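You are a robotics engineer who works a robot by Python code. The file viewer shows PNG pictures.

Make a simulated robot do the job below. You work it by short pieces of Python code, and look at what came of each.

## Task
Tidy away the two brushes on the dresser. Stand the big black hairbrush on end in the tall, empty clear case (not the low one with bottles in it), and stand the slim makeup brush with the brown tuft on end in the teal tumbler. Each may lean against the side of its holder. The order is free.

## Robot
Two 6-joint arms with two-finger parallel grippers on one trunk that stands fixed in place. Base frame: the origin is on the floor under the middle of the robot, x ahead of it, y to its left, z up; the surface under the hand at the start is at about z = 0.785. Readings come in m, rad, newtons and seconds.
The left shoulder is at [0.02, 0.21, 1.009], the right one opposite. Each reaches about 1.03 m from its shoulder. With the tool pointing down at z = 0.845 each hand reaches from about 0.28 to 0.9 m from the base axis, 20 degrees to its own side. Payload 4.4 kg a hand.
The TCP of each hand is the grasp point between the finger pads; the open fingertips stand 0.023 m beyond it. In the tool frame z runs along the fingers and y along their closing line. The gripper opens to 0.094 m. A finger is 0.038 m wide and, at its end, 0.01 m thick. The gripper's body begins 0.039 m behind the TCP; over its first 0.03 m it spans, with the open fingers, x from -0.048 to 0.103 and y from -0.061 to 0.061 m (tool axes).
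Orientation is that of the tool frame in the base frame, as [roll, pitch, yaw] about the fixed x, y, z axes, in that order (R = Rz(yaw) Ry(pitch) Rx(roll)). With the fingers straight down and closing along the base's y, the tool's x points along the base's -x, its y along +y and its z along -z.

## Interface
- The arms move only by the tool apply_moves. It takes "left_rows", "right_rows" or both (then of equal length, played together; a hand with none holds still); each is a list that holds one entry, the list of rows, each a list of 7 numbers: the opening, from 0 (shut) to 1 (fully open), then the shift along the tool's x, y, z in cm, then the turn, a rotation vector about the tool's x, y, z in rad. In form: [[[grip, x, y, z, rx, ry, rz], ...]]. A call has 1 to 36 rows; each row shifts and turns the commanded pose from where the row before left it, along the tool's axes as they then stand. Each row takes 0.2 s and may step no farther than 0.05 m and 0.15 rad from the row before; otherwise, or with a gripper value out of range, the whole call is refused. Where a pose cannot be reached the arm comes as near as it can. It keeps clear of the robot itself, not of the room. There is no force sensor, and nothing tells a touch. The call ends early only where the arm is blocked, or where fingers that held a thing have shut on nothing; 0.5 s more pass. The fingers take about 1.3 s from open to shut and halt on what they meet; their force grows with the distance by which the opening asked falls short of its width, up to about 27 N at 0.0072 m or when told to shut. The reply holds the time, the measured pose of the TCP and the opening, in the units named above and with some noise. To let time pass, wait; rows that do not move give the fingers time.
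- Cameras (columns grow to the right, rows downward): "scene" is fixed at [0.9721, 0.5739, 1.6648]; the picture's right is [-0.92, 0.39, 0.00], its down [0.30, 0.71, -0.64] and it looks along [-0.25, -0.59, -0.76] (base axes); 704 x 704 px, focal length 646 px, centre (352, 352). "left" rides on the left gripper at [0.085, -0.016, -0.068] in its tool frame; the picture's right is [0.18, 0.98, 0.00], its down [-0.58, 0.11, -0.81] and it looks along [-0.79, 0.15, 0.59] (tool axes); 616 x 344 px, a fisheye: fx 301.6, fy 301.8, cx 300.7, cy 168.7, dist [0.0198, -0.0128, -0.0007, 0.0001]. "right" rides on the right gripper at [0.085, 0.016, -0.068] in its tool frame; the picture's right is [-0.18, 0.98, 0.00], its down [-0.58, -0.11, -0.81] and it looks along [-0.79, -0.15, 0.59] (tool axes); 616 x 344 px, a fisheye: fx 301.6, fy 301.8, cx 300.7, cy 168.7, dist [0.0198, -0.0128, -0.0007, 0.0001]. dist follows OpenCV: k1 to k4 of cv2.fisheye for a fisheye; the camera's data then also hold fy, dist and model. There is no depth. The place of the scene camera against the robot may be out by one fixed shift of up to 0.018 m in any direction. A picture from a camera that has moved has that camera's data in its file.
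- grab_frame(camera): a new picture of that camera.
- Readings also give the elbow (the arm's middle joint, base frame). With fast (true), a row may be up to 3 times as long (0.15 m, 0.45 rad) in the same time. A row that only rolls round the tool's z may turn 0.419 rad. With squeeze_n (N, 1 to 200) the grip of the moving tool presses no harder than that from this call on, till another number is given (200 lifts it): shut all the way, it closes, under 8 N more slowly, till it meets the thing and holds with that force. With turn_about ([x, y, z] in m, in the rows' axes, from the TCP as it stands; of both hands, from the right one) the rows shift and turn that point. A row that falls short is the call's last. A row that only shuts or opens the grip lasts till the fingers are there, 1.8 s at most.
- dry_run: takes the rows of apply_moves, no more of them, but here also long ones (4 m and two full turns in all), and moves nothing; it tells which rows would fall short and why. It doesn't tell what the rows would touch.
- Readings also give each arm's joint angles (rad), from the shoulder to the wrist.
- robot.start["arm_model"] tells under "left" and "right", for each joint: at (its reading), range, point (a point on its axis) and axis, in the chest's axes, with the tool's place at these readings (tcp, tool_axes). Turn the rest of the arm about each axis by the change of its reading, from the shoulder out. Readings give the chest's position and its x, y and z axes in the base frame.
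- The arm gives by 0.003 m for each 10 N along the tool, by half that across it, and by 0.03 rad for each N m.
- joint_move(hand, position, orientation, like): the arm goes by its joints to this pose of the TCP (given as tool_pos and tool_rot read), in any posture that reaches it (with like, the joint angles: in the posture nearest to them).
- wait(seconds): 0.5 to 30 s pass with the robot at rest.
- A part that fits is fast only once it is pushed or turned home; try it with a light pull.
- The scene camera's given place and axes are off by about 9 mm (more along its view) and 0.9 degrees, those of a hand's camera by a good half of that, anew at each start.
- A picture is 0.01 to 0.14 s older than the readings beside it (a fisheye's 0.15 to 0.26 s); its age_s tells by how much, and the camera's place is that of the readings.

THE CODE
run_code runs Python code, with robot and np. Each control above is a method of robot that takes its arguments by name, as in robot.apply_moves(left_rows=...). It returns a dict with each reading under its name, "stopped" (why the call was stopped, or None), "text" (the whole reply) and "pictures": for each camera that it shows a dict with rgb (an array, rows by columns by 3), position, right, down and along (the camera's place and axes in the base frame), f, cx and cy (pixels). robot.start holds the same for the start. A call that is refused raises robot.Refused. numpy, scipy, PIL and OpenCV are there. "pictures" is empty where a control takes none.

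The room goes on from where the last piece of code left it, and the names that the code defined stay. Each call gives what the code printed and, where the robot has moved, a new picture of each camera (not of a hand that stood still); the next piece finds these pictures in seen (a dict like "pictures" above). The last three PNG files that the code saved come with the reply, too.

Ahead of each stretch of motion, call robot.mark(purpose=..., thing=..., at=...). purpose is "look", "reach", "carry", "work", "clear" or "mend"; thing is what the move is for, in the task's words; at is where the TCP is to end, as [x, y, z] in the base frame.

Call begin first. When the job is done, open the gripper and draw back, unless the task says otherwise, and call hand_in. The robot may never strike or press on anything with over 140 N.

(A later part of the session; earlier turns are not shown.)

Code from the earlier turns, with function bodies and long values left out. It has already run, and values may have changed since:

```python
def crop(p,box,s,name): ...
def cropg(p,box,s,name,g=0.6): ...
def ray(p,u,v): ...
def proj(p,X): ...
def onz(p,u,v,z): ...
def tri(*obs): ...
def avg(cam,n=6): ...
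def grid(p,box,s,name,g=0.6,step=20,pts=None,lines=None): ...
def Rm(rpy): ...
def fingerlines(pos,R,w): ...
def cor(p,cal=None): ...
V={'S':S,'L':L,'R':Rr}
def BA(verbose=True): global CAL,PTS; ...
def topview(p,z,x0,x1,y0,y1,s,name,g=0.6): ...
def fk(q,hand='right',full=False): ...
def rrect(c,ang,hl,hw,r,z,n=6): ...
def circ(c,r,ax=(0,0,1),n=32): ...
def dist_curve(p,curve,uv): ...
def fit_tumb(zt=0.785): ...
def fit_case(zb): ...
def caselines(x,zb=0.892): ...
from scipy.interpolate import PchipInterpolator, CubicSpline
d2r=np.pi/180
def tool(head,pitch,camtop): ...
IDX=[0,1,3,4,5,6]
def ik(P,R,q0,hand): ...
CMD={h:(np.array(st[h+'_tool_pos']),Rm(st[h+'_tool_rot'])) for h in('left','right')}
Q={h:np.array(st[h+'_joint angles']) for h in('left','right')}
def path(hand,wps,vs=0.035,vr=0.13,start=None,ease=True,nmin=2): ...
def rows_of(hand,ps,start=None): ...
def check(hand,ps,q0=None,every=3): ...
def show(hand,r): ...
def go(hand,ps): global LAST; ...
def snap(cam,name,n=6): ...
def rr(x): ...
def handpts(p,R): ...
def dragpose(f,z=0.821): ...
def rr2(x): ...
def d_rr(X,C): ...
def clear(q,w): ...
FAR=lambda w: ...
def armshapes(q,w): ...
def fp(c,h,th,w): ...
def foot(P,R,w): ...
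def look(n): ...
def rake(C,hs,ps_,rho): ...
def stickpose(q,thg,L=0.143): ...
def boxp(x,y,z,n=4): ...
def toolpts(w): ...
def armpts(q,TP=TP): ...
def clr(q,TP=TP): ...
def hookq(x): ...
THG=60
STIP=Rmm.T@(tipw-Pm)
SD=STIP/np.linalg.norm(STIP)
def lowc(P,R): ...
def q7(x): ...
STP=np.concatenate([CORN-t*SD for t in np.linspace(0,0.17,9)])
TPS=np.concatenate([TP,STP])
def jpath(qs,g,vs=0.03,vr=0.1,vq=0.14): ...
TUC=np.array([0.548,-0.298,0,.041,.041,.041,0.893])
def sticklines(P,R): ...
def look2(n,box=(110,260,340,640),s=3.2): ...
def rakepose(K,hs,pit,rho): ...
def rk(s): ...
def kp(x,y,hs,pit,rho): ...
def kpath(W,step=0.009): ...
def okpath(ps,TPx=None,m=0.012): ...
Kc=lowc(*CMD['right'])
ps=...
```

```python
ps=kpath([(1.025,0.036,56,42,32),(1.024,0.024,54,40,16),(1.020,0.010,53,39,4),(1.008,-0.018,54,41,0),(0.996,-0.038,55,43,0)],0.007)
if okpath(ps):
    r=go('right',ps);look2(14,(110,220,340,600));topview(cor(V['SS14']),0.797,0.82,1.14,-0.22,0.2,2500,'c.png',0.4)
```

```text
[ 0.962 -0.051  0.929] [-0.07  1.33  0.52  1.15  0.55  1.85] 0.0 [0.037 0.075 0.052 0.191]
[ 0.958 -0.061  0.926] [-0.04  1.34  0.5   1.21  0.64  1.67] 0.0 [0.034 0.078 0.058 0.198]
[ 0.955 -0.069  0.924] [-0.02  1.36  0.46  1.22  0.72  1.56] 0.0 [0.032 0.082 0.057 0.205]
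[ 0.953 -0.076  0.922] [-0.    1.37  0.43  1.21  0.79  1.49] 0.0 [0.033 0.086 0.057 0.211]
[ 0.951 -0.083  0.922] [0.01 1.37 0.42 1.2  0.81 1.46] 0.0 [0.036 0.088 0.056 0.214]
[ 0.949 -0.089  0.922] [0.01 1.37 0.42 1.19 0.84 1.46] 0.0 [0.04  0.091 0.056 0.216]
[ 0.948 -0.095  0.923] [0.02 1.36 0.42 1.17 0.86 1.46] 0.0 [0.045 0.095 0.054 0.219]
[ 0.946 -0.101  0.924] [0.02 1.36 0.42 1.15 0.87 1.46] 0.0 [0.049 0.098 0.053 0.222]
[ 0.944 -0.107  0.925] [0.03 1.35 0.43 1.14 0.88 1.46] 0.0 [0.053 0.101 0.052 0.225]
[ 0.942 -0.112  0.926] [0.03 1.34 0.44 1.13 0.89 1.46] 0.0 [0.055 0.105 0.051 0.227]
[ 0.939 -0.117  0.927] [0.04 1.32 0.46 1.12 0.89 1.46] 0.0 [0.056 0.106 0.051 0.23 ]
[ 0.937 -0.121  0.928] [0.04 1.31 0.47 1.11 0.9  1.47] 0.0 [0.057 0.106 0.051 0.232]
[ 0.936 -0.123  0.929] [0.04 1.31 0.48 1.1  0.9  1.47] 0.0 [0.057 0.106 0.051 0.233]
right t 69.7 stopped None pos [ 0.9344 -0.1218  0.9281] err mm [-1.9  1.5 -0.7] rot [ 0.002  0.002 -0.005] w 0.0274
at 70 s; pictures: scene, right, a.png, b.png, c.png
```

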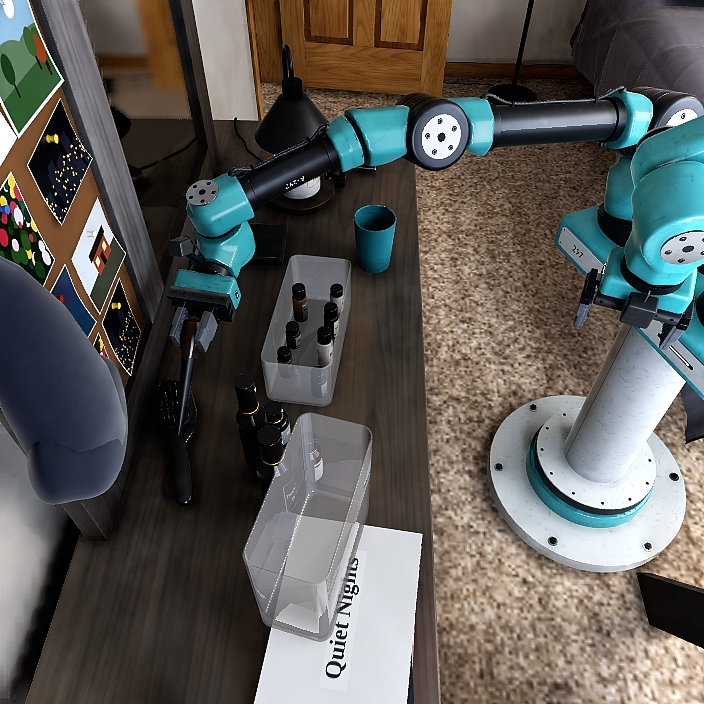

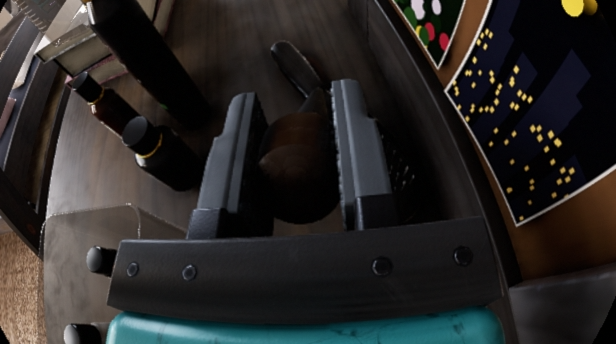

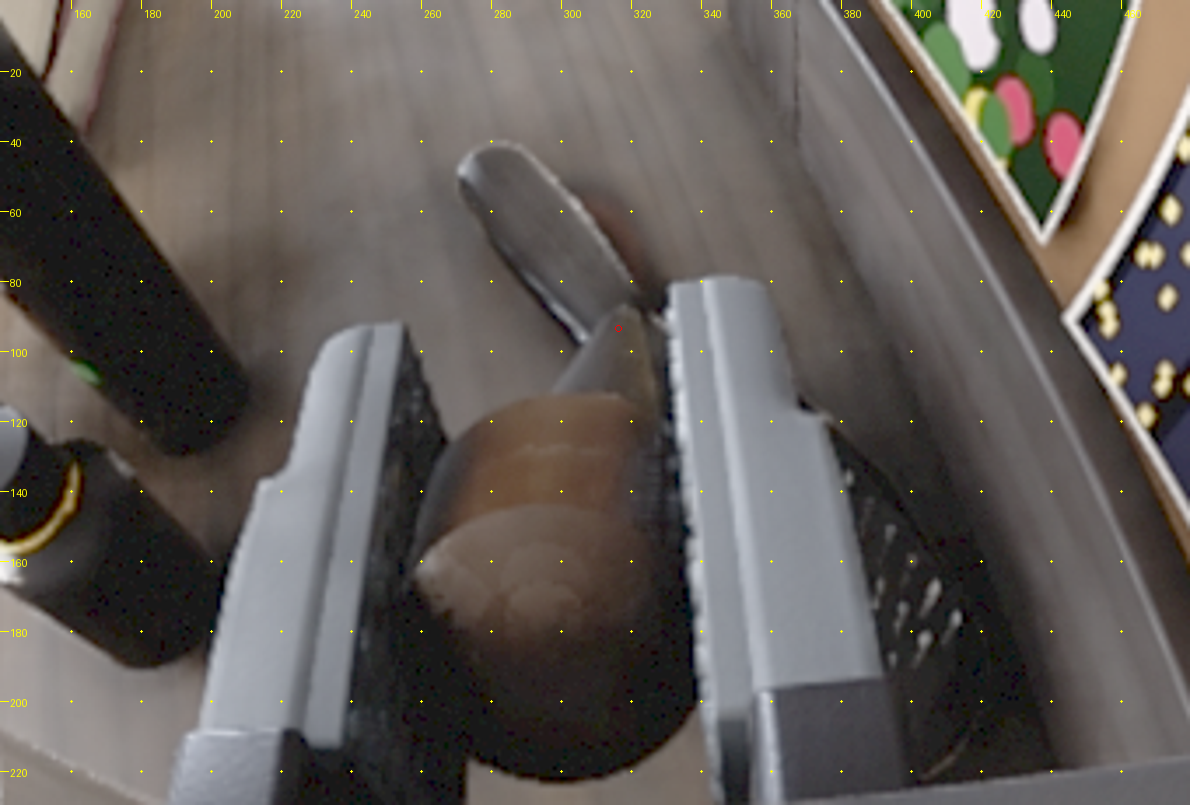

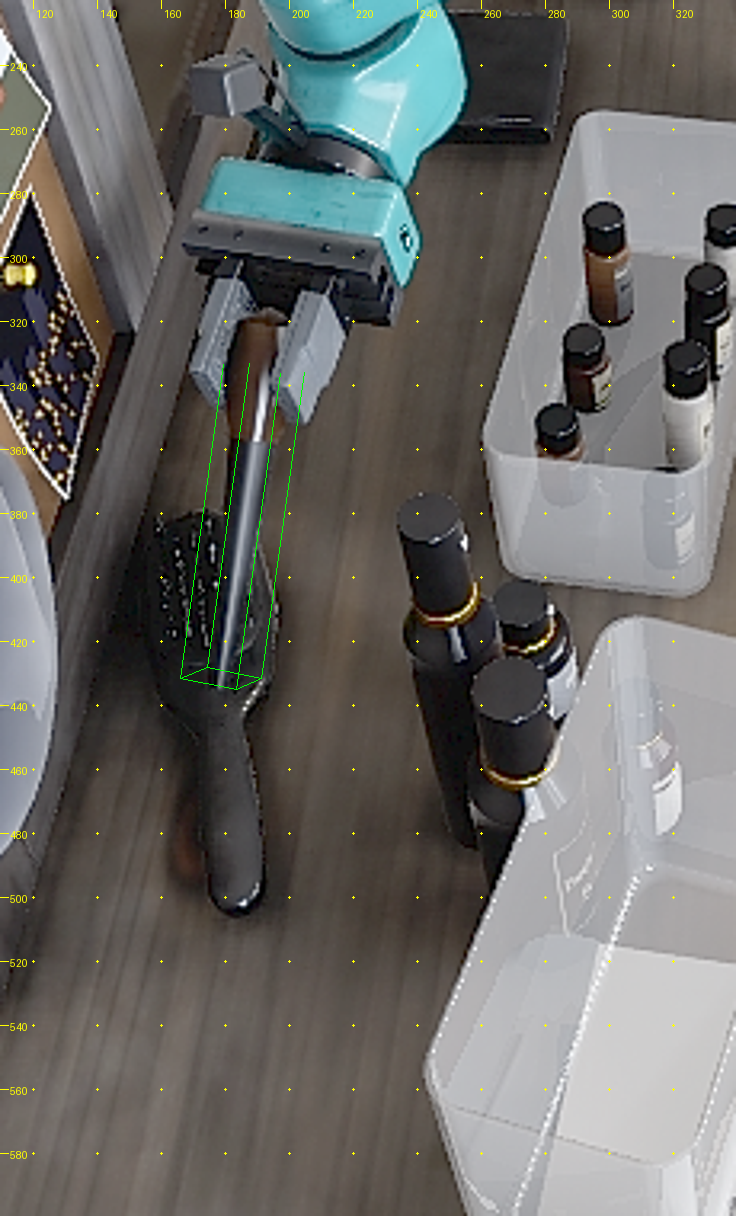

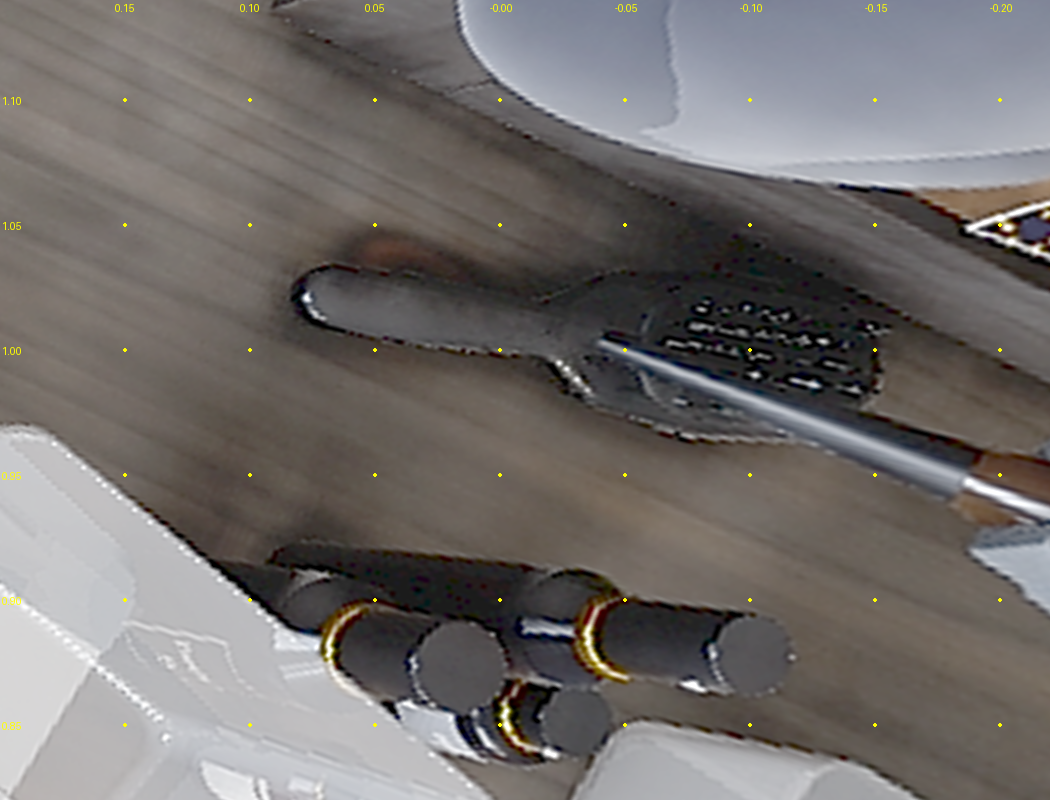

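```python
def Kof(c,psi,lat,hs,pit):
    u=np.array([np.cos(psi*d2r),np.sin(psi*d2r)]);l=np.array([u[1],-u[0]]);h=np.array([np.cos(hs*d2r),np.sin(hs*d2r)])
    return c+lat*l-0.014*np.array([h[1],-h[0]])+0.0135/np.tan(pit*d2r)*h
c=np.array([0.992,-0.152])+0.094*np.array([np.cos(82.5*d2r),np.sin(82.5*d2r)]);psi=82.5;W=[]
for i in range(6):
    W.append((*Kof(c,psi,0.0205,52-0.4*i,43),52-0.4*i,43,0))
    for _ in range(10):
        c=c-0.0012*np.array([np.cos((psi-5)*d2r),np.sin((psi-5)*d2r)]);psi-=8.3*0.0012/d2r
W=np.array(W);W[0,1]+=0.003;print(W,psi)
ps=kpath([(0.996,-0.038,55,43,0),(1.008,-0.036,53.5,43,0),W[0]],0.009)+kpath(W,0.009)
if okpath(ps):
    r=go('right',ps);look2(15,(110,180,340,560));topview(cor(V['SS15']),0.797,0.80,1.12,-0.3,0.12,2500,'c.png',0.4)
```

```text
[[ 1.0225 -0.0385 52.     43.      0.    ]
 [ 1.0191 -0.055  51.6    43.      0.    ]
 [ 1.0145 -0.0682 51.2    43.      0.    ]
 [ 1.0085 -0.0808 50.8    43.      0.    ]
 [ 1.0013 -0.0928 50.4    43.      0.    ]
 [ 0.9929 -0.1039 50.     43.      0.    ]] 48.26004216298193
[ 0.939 -0.122  0.929] [0.04 1.32 0.46 1.1  0.89 1.48] 0.0 [0.059 0.109 0.049 0.234]
[ 0.945 -0.12   0.929] [0.03 1.34 0.42 1.08 0.88 1.51] 0.0 [0.062 0.113 0.046 0.238]
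[ 0.951 -0.119  0.929] [0.03 1.36 0.37 1.06 0.88 1.54] 0.0 [0.066 0.116 0.041 0.242]
[ 0.956 -0.12   0.929] [0.03 1.38 0.32 1.04 0.88 1.58] 0.0 [0.068 0.12  0.036 0.247]
[ 0.958 -0.12   0.929] [0.03 1.4  0.29 1.03 0.88 1.6 ] 0.0 [0.07  0.121 0.033 0.25 ]
[ 0.958 -0.125  0.929] [0.03 1.39 0.3  1.04 0.88 1.59] 0.0 [0.071 0.124 0.032 0.252]
[ 0.956 -0.133  0.929] [0.04 1.37 0.33 1.05 0.88 1.57] 0.0 [0.072 0.129 0.03  0.258]
[ 0.953 -0.14   0.929] [0.05 1.35 0.37 1.06 0.88 1.54] 0.0 [0.073 0.134 0.028 0.263]
[ 0.95  -0.148  0.929] [0.06 1.33 0.41 1.08 0.87 1.52] 0.0 [0.073 0.138 0.027 0.268]
[ 0.946 -0.155  0.929] [0.07 1.31 0.45 1.1  0.87 1.49] 0.0 [0.073 0.14  0.027 0.273]
[ 0.942 -0.162  0.929] [0.08 1.29 0.49 1.11 0.86 1.46] 0.0 [0.073 0.142 0.027 0.277]
[ 0.938 -0.169  0.929] [0.09 1.27 0.54 1.13 0.86 1.43] 0.0 [0.072 0.143 0.028 0.282]
[ 0.933 -0.176  0.929] [0.1  1.25 0.58 1.15 0.85 1.4 ] 0.0 [0.071 0.144 0.029 0.285]
[ 0.928 -0.181  0.929] [0.1  1.23 0.61 1.16 0.85 1.38] 0.0 [0.07  0.144 0.03  0.288]
[ 0.926 -0.184  0.929] [0.11 1.22 0.63 1.17 0.85 1.37] 0.0 [0.069 0.144 0.031 0.29 ]
right t 73.1 stopped None pos [ 0.9241 -0.1845  0.929 ] err mm [-1.9 -0.8  0.2] rot [-0.005  0.    -0.001] w 0.0274
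at 73 s; pictures: scene, right, a.png, b.png, c.png
```

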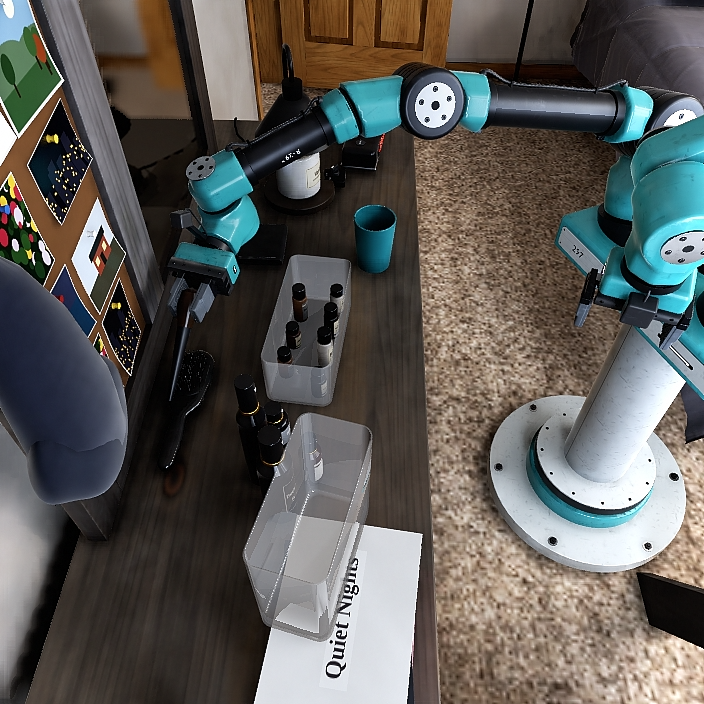

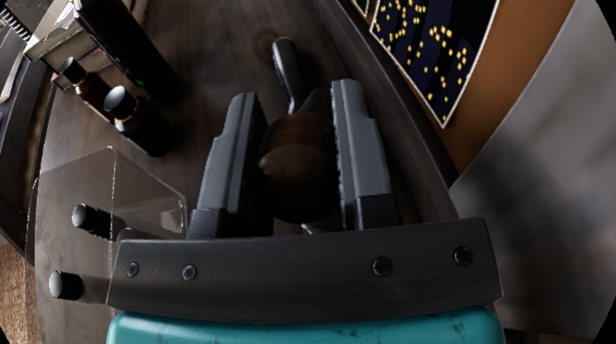

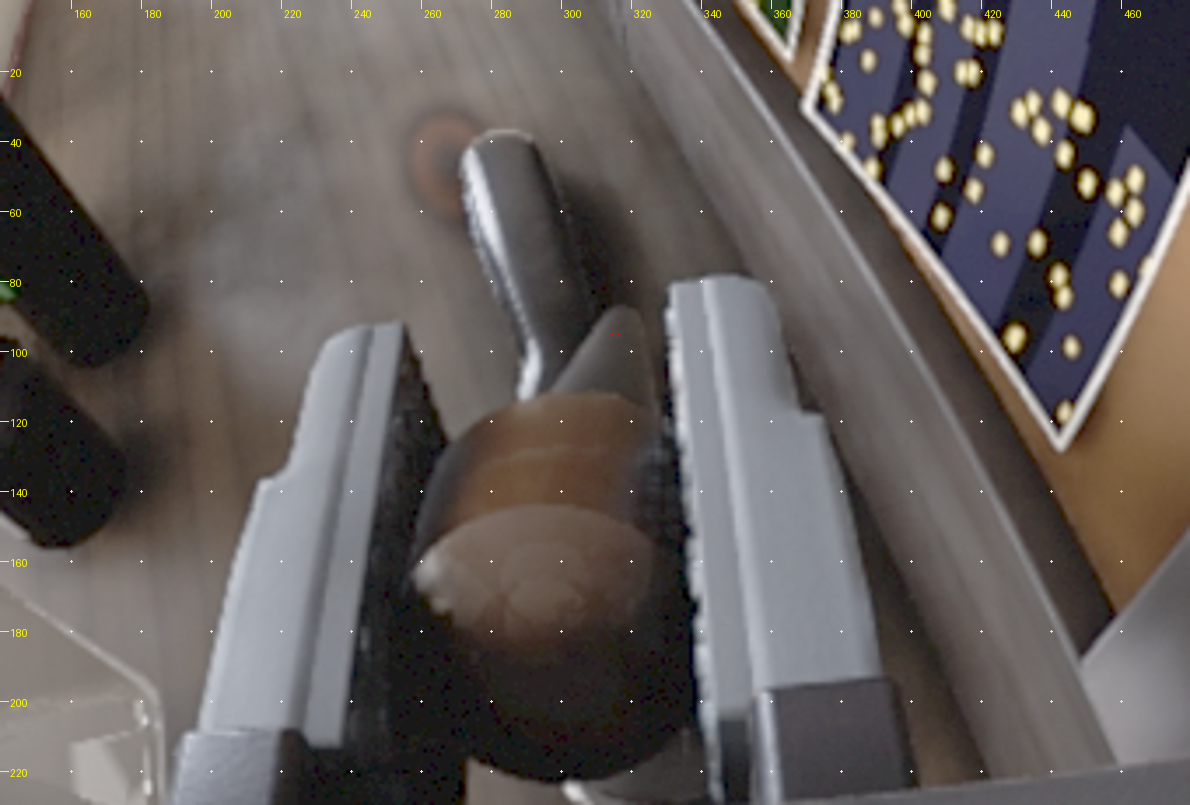

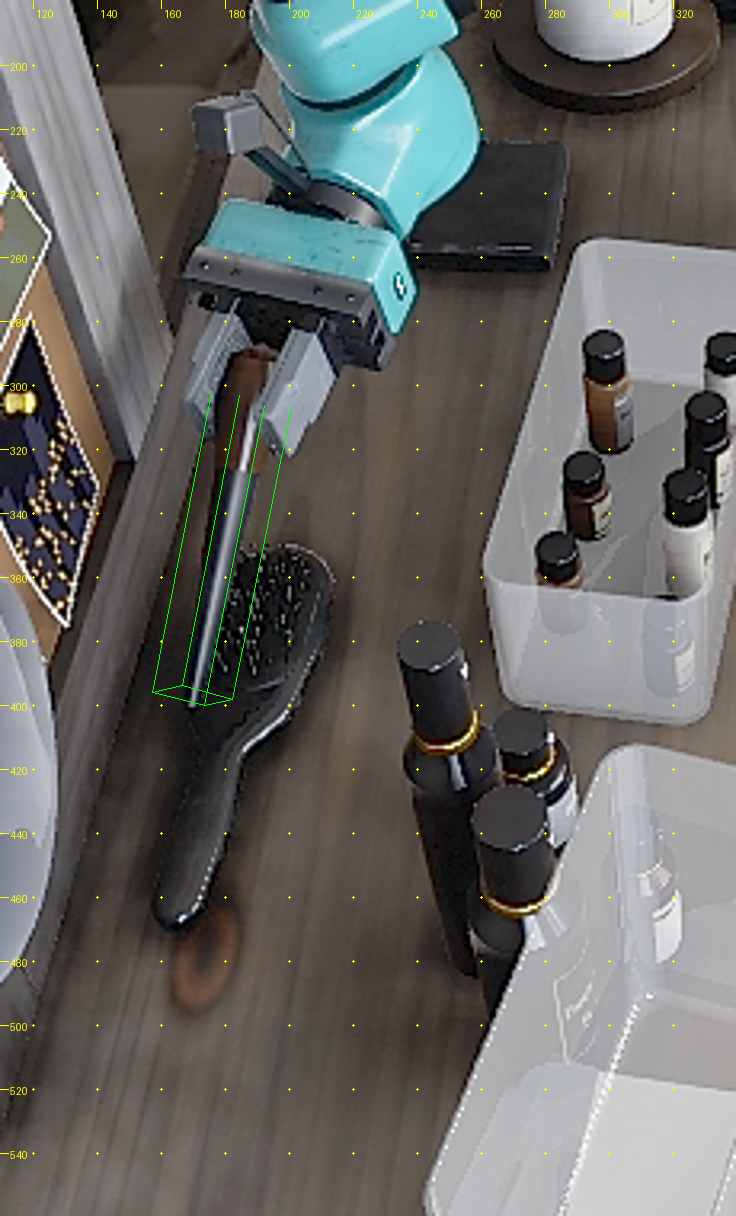

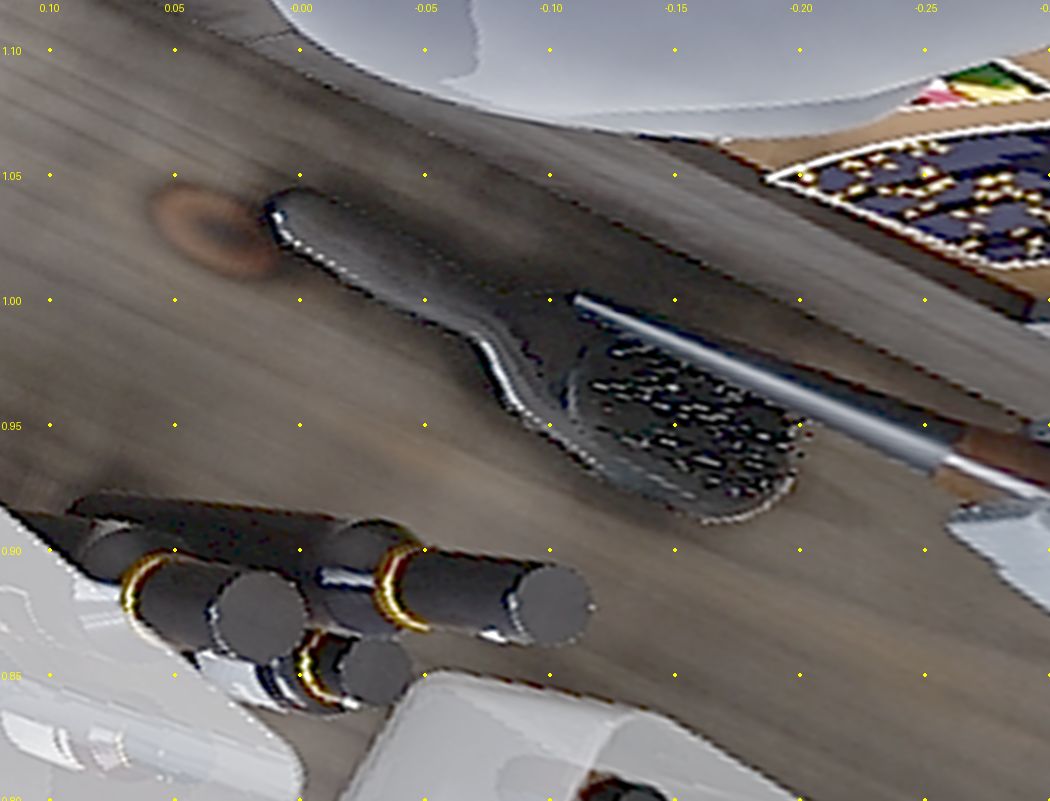

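```python
W=[(0.9929,-0.1039,50,43,0),(0.9835,-0.117,50,43,0),(0.9705,-0.131,50,44,0),(0.953,-0.143,50,45,0),(0.928,-0.172,50,47,0),(0.904,-0.2005,50,49,0)]
ps=kpath(W,0.011)
if okpath(ps):
    robot.mark(purpose='work',thing='hairbrush',at=ps[-1][0].tolist())
    r=go('right',ps);look2(16,(110,140,340,520));topview(cor(V['SS16']),0.797,0.74,1.08,-0.42,0.02,2500,'c.png',0.4)
```

```text
[ 0.923 -0.188  0.929] [0.11 1.21 0.65 1.18 0.85 1.35] 0.0 [0.07  0.145 0.032 0.292]
[ 0.917 -0.196  0.929] [0.13 1.19 0.68 1.19 0.85 1.33] 0.0 [0.071 0.146 0.034 0.297]
[ 0.911 -0.204  0.93 ] [0.14 1.17 0.72 1.19 0.86 1.31] 0.0 [0.072 0.146 0.036 0.302]
[ 0.904 -0.21   0.931] [0.14 1.15 0.76 1.19 0.85 1.3 ] 0.0 [0.071 0.146 0.04  0.306]
[ 0.896 -0.215  0.932] [0.15 1.12 0.8  1.2  0.85 1.28] 0.0 [0.068 0.145 0.045 0.308]
[ 0.888 -0.22   0.932] [0.15 1.1  0.84 1.2  0.85 1.26] 0.0 [0.065 0.145 0.05  0.311]
[ 0.882 -0.226  0.933] [0.16 1.08 0.87 1.2  0.84 1.25] 0.0 [0.064 0.147 0.054 0.316]
[ 0.876 -0.234  0.934] [0.17 1.06 0.9  1.19 0.85 1.24] 0.0 [0.063 0.151 0.056 0.322]
[ 0.87  -0.241  0.935] [0.18 1.05 0.92 1.19 0.85 1.24] 0.0 [0.063 0.156 0.059 0.329]
[ 0.864 -0.248  0.936] [0.19 1.03 0.94 1.18 0.85 1.24] 0.0 [0.063 0.16  0.061 0.335]
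[ 0.858 -0.255  0.937] [0.19 1.02 0.97 1.17 0.85 1.23] 0.0 [0.062 0.165 0.064 0.342]
[ 0.852 -0.262  0.938] [0.2  1.   0.99 1.16 0.85 1.23] 0.0 [0.062 0.171 0.066 0.348]
[ 0.848 -0.268  0.939] [0.21 0.99 1.   1.16 0.85 1.23] 0.0 [0.062 0.175 0.068 0.354]
[ 0.845 -0.27   0.939] [0.21 0.98 1.01 1.15 0.85 1.23] 0.0 [0.062 0.178 0.069 0.356]
right t 76.3 stopped None pos [ 0.8447 -0.2696  0.9381] err mm [-0.7  0.7 -0.9] rot [ 0.001 -0.006  0.003] w 0.0274
at 76 s; pictures: scene, right, a.png, b.png, c.png
```

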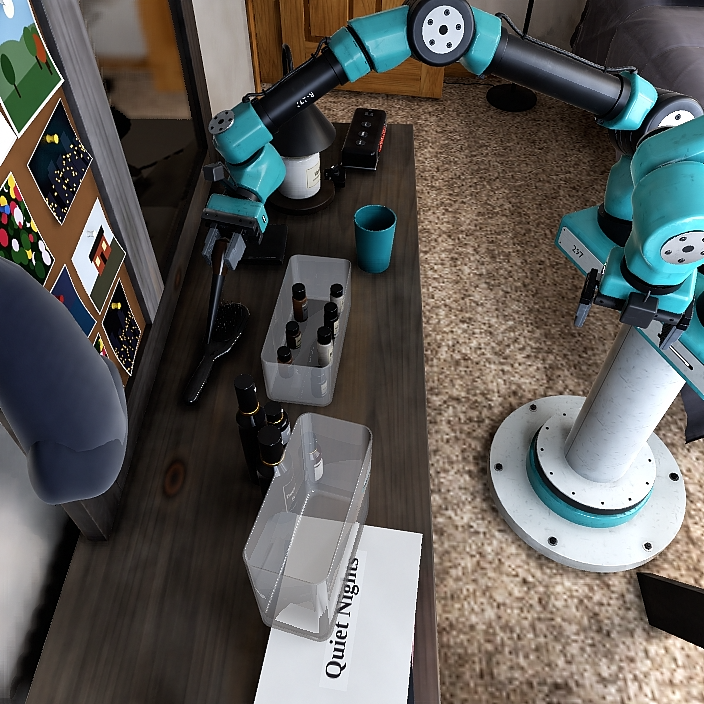

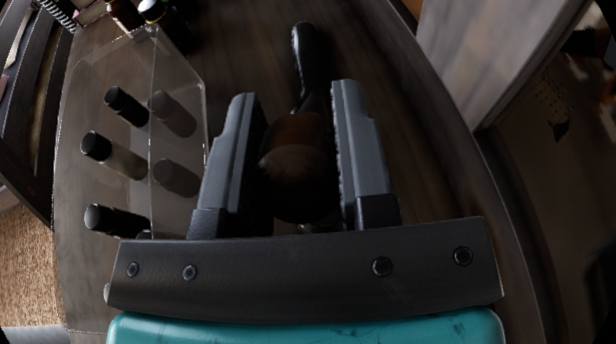

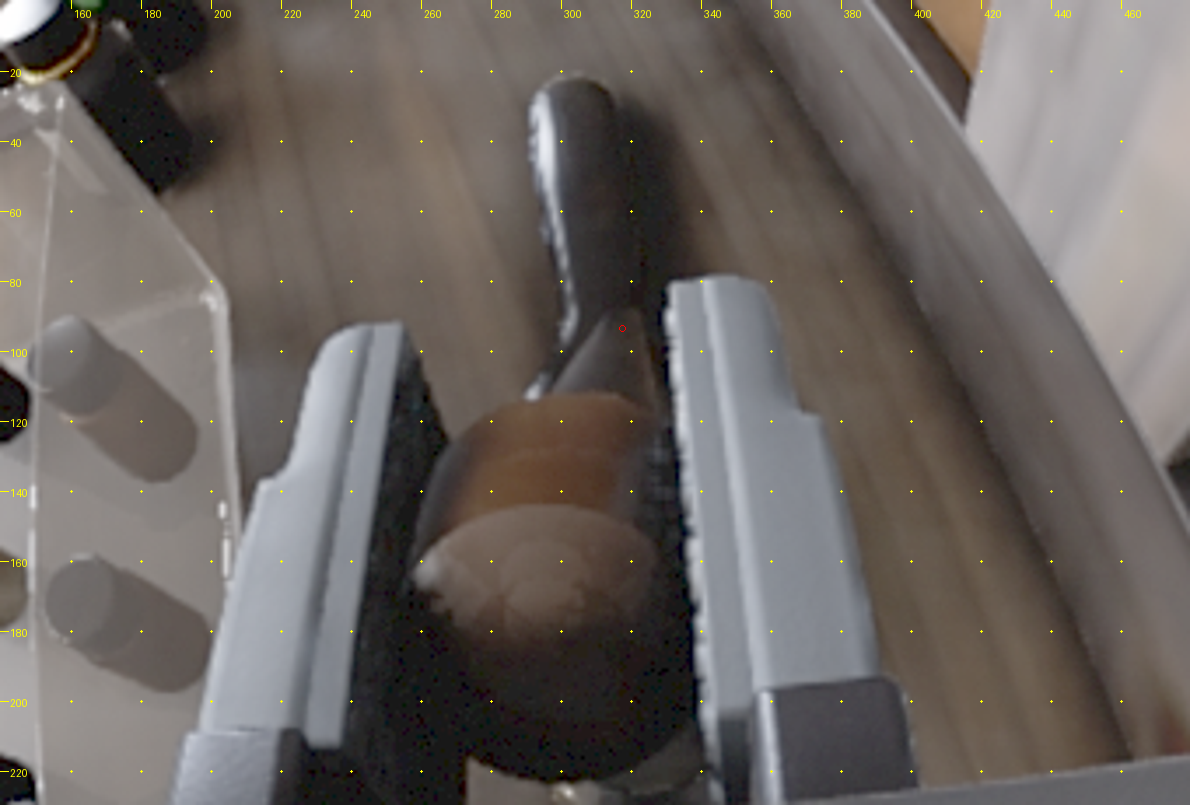

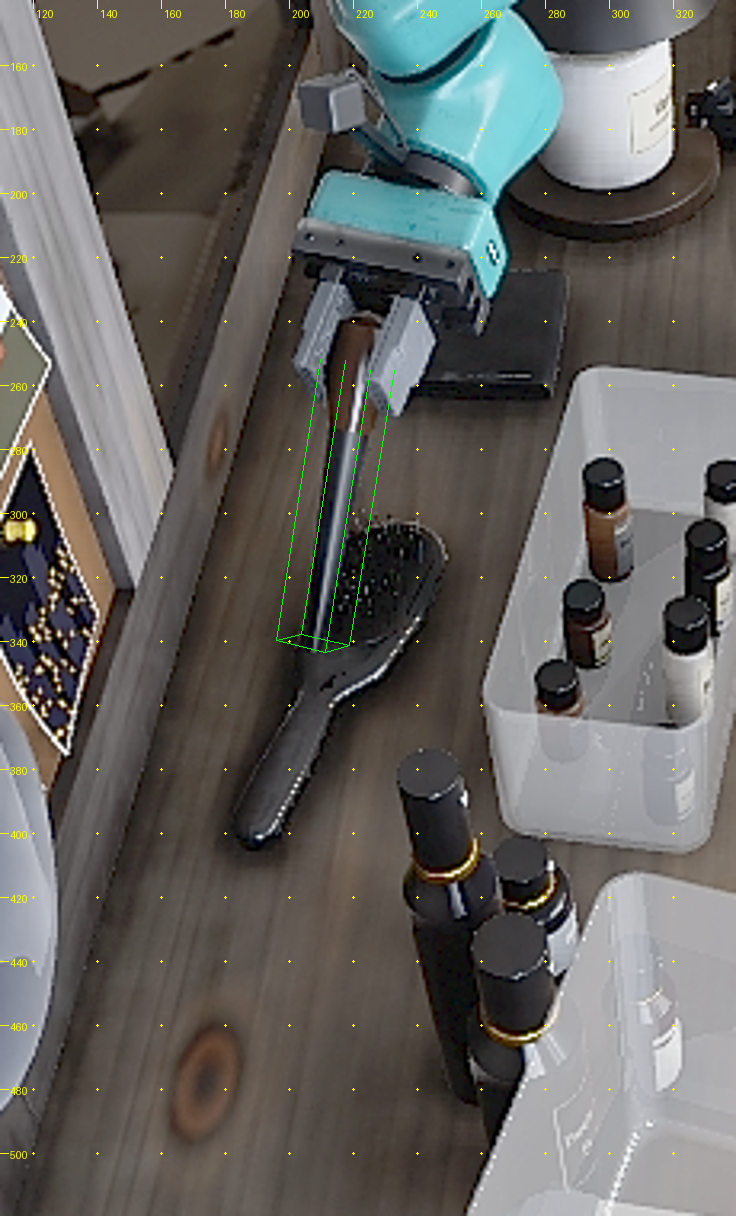

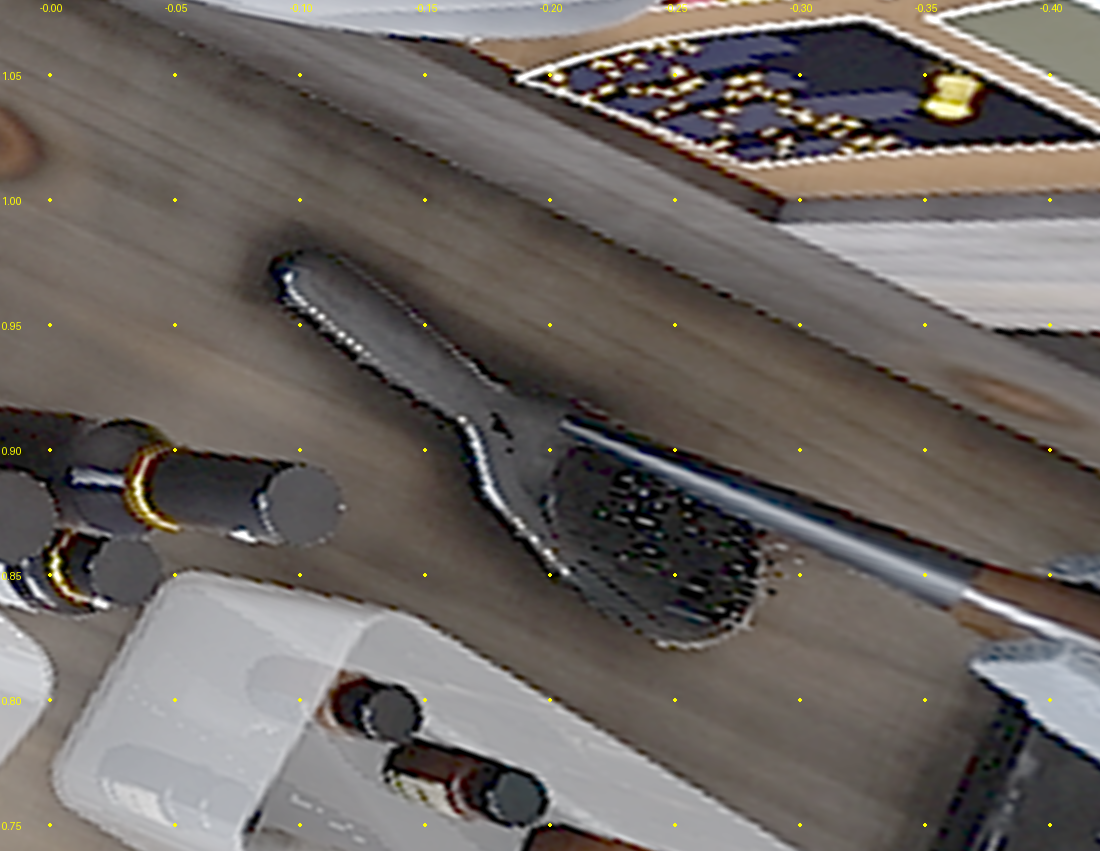

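```python
Rs=tool(55,THG,True);tc=np.array([0.548,-0.297,0.7925]);Pput=tc-Rs@STIP;print(Pput,Rs@SD)
P0_,R0_=CMD['right']
ps=path('right',[(P0_+[0.003,0.008,0.06],tool(50,25,True),0),(np.array([0.79,-0.275,1.085]),tool(52,45,True),0),(np.array([0.66,-0.287,1.09]),tool(54,56,True),0),(Pput+[0,0,0.125],Rs,0)],vs=0.03,vr=0.1)
if okpath(ps,m=0.02):
    print([d_rr(p+STP@R.T,TUC).min().round(3) for p,R,g in ps[-6:]])
    robot.mark(purpose='carry',thing='makeup brush',at=Pput.tolist())
    r=go('right',ps)
    if not r['stopped']:
        r=robot.wait(seconds=0.5);show('right',r)
    Rn=snap('right','R17',4);P,R=np.array(r['right_tool_pos']),Rm(r['right_tool_rot']);print(P+R@STIP)
    grid(cor(Rn),(150,0,450,250),4,'a.png',g=0.55,lines=[circ([0.548,-0.298,0.892],0.0404)],pts=[P+R@STIP])
```

```text
[ 0.5485 -0.2962  0.9493] [-0.0035 -0.0049 -1.    ]
[ 0.847 -0.268  0.953] [0.19 0.96 1.01 1.11 0.84 1.28] 0.0 [0.072 0.177 0.07  0.356]
[ 0.848 -0.263  0.981] [0.16 0.93 1.01 1.01 0.82 1.39] 0.0 [0.094 0.176 0.072 0.355]
[ 0.847 -0.263  1.01 ] [0.12 0.89 1.   0.87 0.81 1.54] 0.0 [0.094 0.182 0.073 0.36 ]
[ 0.838 -0.265  1.037] [0.09 0.84 1.01 0.73 0.82 1.67] 0.0 [0.087 0.192 0.08  0.369]
[ 0.823 -0.269  1.061] [0.07 0.79 1.05 0.59 0.84 1.79] 0.0 [0.077 0.207 0.091 0.381]
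[ 0.803 -0.273  1.08 ] [0.04 0.73 1.1  0.46 0.87 1.89] 0.0 [0.068 0.226 0.106 0.396]
[ 0.779 -0.277  1.086] [0.02 0.68 1.17 0.35 0.88 1.96] 0.0 [0.054 0.246 0.125 0.414]
[ 0.75  -0.28   1.088] [0.01 0.62 1.28 0.28 0.87 2.  ] 0.0 [0.043 0.266 0.148 0.431]
[ 0.721 -0.282  1.089] [0.01 0.56 1.38 0.24 0.84 2.01] 0.0 [0.043 0.285 0.173 0.445]
[ 0.693 -0.284  1.09 ] [0.   0.51 1.47 0.22 0.82 2.02] 0.0 [0.045 0.304 0.197 0.458]
[ 0.664 -0.287  1.09 ] [0.   0.45 1.57 0.2  0.79 2.02] 0.0 [0.049 0.325 0.222 0.47 ]
[ 0.636 -0.289  1.089] [0.   0.4  1.66 0.19 0.77 2.02] 0.0 [0.059 0.346 0.247 0.48 ]
[ 0.607 -0.292  1.086] [0.   0.35 1.75 0.17 0.74 2.02] 0.0 [0.072 0.366 0.271 0.491]
[ 0.579 -0.294  1.081] [0.01 0.3  1.83 0.16 0.72 2.02] 0.0 [0.089 0.387 0.296 0.503]
[ 0.559 -0.295  1.077] [0.01 0.27 1.89 0.15 0.7  2.02] 0.0 [0.102 0.403 0.313 0.512]
[ 0.549 -0.296  1.074] [0.01 0.25 1.92 0.14 0.69 2.02] 0.0 [0.109 0.411 0.322 0.517]
[np.float64(0.074), np.float64(0.05), np.float64(0.036), np.float64(0.031), np.float64(0.027), np.float64(0.024)]
right t 79.9 stopped None pos [ 0.5475 -0.2954  1.0733] err mm [-1.   0.8 -1. ] rot [ 0.001 -0.006 -0.002] w 0.0274
right t 80.4 stopped None pos [ 0.5477 -0.2954  1.0734] err mm [-0.8  0.8 -0.9] rot [ 0.001 -0.003  0.002] w 0.0274
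[ 0.5477 -0.2961  0.9166]
at 80 s; pictures: scene, right, a.png
```

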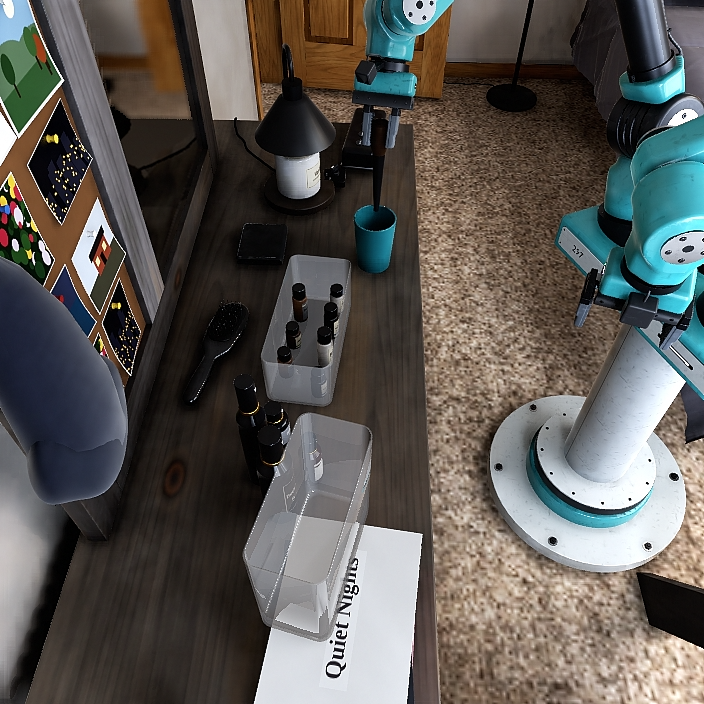

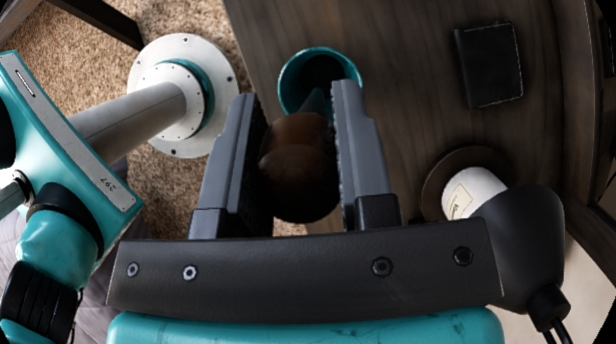

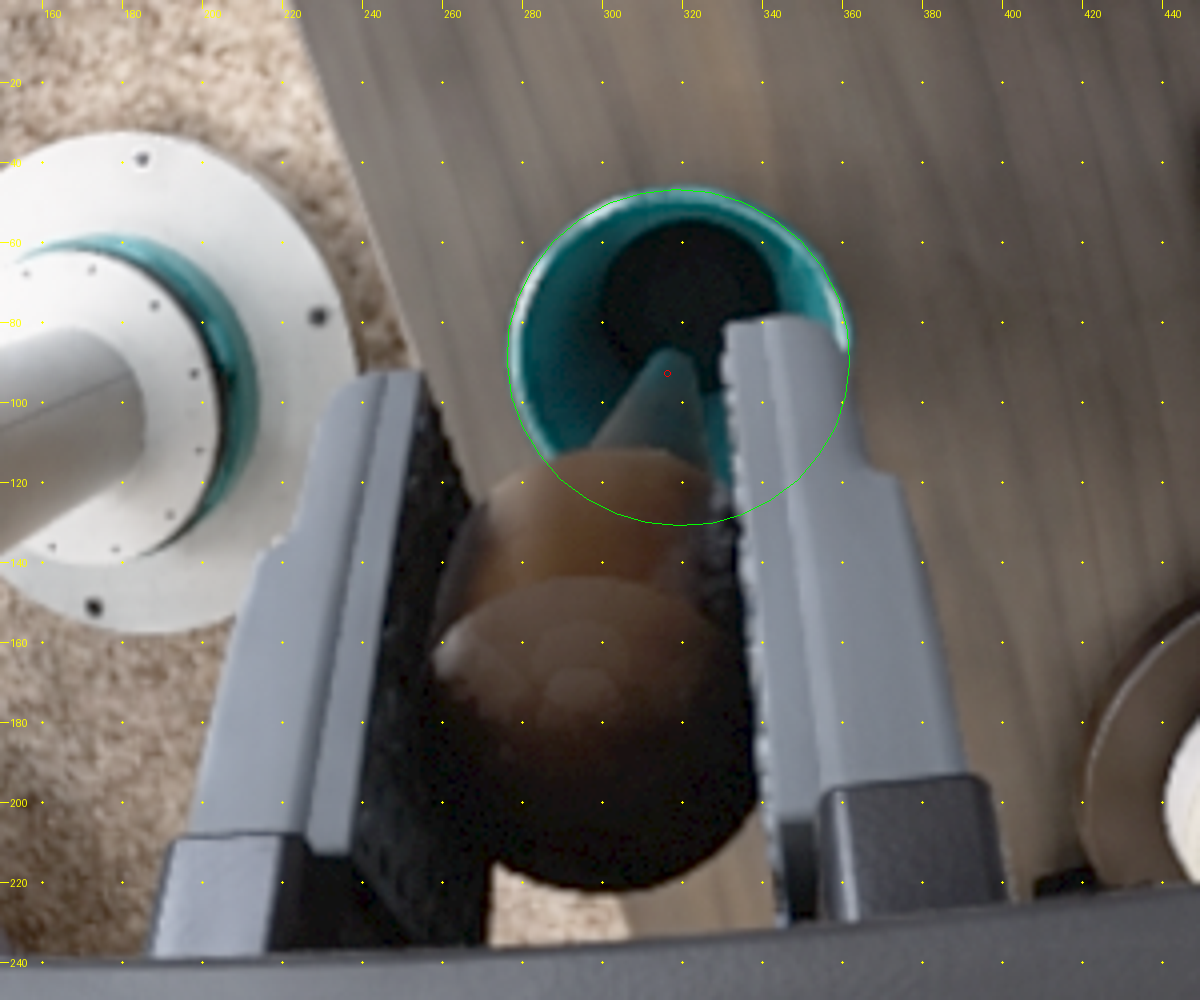

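```python
Pput2=Pput+[0.0003,-0.001,0.0005]
r=go('right',path('right',[(Pput2,Rs,0)],vs=0.022))
hb_t=np.array([0.832,-0.278]);psi=52;hb_u=np.array([np.cos(psi*d2r),np.sin(psi*d2r)])
Rg=tool(psi,78,True);Pg=np.r_[hb_t+0.058*hb_u,0.795]-Rg@[0,0,0.018];print(Pg)
if not r['stopped']:
    robot.mark(purpose='clear',thing='makeup brush',at=(Pput2+[0,0,0.06]).tolist())
    r=go('right',[(Pput2,Rs,0.55),(Pput2+[0,0,0.012],Rs,0.65),(Pput2+[0,0,0.035],Rs,0.75),(Pput2+[0.003,0,0.06],Rs,0.85)])
    ps=path('right',[(np.array([0.62,-0.285,1.015]),tool(54,64,True),1.0),(np.array([0.82,-0.25,0.955]),tool(52,75,True),1.0),(Pg+[-0.003,-0.004,0.055],Rg,1.0)],vs=0.035)
    if okpath(ps,toolpts(0.094),0.015):
        robot.mark(purpose='reach',thing='hairbrush',at=Pg.tolist())
        r=go('right',ps);r=robot.wait(seconds=0.5);show('right',r)
        Rn=snap('right','R18',6);Sn=snap('scene','SS18',6)
        grid(cor(Rn),(100,0,500,250),3,'a.png',g=0.42)
        grid(cor(Sn),(150,150,420,430),4,'b.png',g=0.5)
        topview(cor(Rn),0.795,0.78,1.0,-0.33,-0.07,4000,'c.png',0.4)
```

```text
right t 82.3 stopped None pos [ 0.5493 -0.2953  0.9506] err mm [0.5 1.9 0.8] rot [-0.    -0.005  0.001] w 0.0274
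[ 0.8654 -0.2352  0.8126]
right t 84.1 stopped None pos [ 0.551  -0.2924  1.0129] err mm [-0.8  4.8  3.1] rot [-0.002 -0.005 -0.002] w 0.0799
[ 0.568 -0.294  1.012] [0.04 0.36 1.93 0.16 0.58 1.97] 0.0 [0.137 0.4   0.288 0.495]
[ 0.6   -0.288  1.015] [0.02 0.42 1.84 0.08 0.61 2.07] 0.0 [0.126 0.381 0.261 0.47 ]
[ 0.633 -0.283  1.015] [-0.    0.48  1.75  0.02  0.66  2.15] 0.0 [0.116 0.358 0.234 0.448]
[ 0.665 -0.277  1.012] [-0.02  0.54  1.65 -0.03  0.71  2.21] 0.0 [0.103 0.335 0.207 0.427]
[ 0.698 -0.272  1.006] [-0.03  0.61  1.55 -0.07  0.76  2.25] 0.0 [0.09  0.311 0.18  0.409]
[ 0.729 -0.267  0.998] [-0.04  0.69  1.43 -0.1   0.82  2.28] 0.0 [0.08  0.286 0.154 0.393]
[ 0.76  -0.261  0.987] [-0.04  0.77  1.31 -0.13  0.88  2.31] 0.0 [0.069 0.262 0.128 0.38 ]
[ 0.79  -0.256  0.974] [-0.05  0.86  1.17 -0.15  0.94  2.33] 0.0 [0.057 0.239 0.103 0.37 ]
[ 0.818 -0.25   0.957] [-0.05  0.96  1.02 -0.17  1.01  2.33] 0.0 [0.04  0.218 0.081 0.363]
[ 0.838 -0.246  0.932] [-0.05  1.05  0.9  -0.19  1.06  2.34] 0.0 [0.026 0.201 0.064 0.355]
[ 0.852 -0.242  0.902] [-0.04  1.13  0.81 -0.2   1.08  2.33] 0.0 [0.031 0.19  0.053 0.348]
[ 0.859 -0.24   0.879] [-0.03  1.18  0.75 -0.21  1.09  2.33] 0.0 [0.035 0.186 0.048 0.344]
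[ 0.862 -0.239  0.868] [-0.03  1.21  0.72 -0.21  1.1   2.33] 0.0 [0.037 0.185 0.045 0.342]
right t 87.0 stopped None pos [ 0.8607 -0.2404  0.8683] err mm [-1.7 -1.2  0.7] rot [0.    0.001 0.005] w 0.0938
right t 87.5 stopped None pos [ 0.8605 -0.24    0.8683] err mm [-1.9 -0.8  0.7] rot [-0.001 -0.001  0.004] w 0.0938
at 88 s; pictures: scene, right, a.png, b.png, c.png
```

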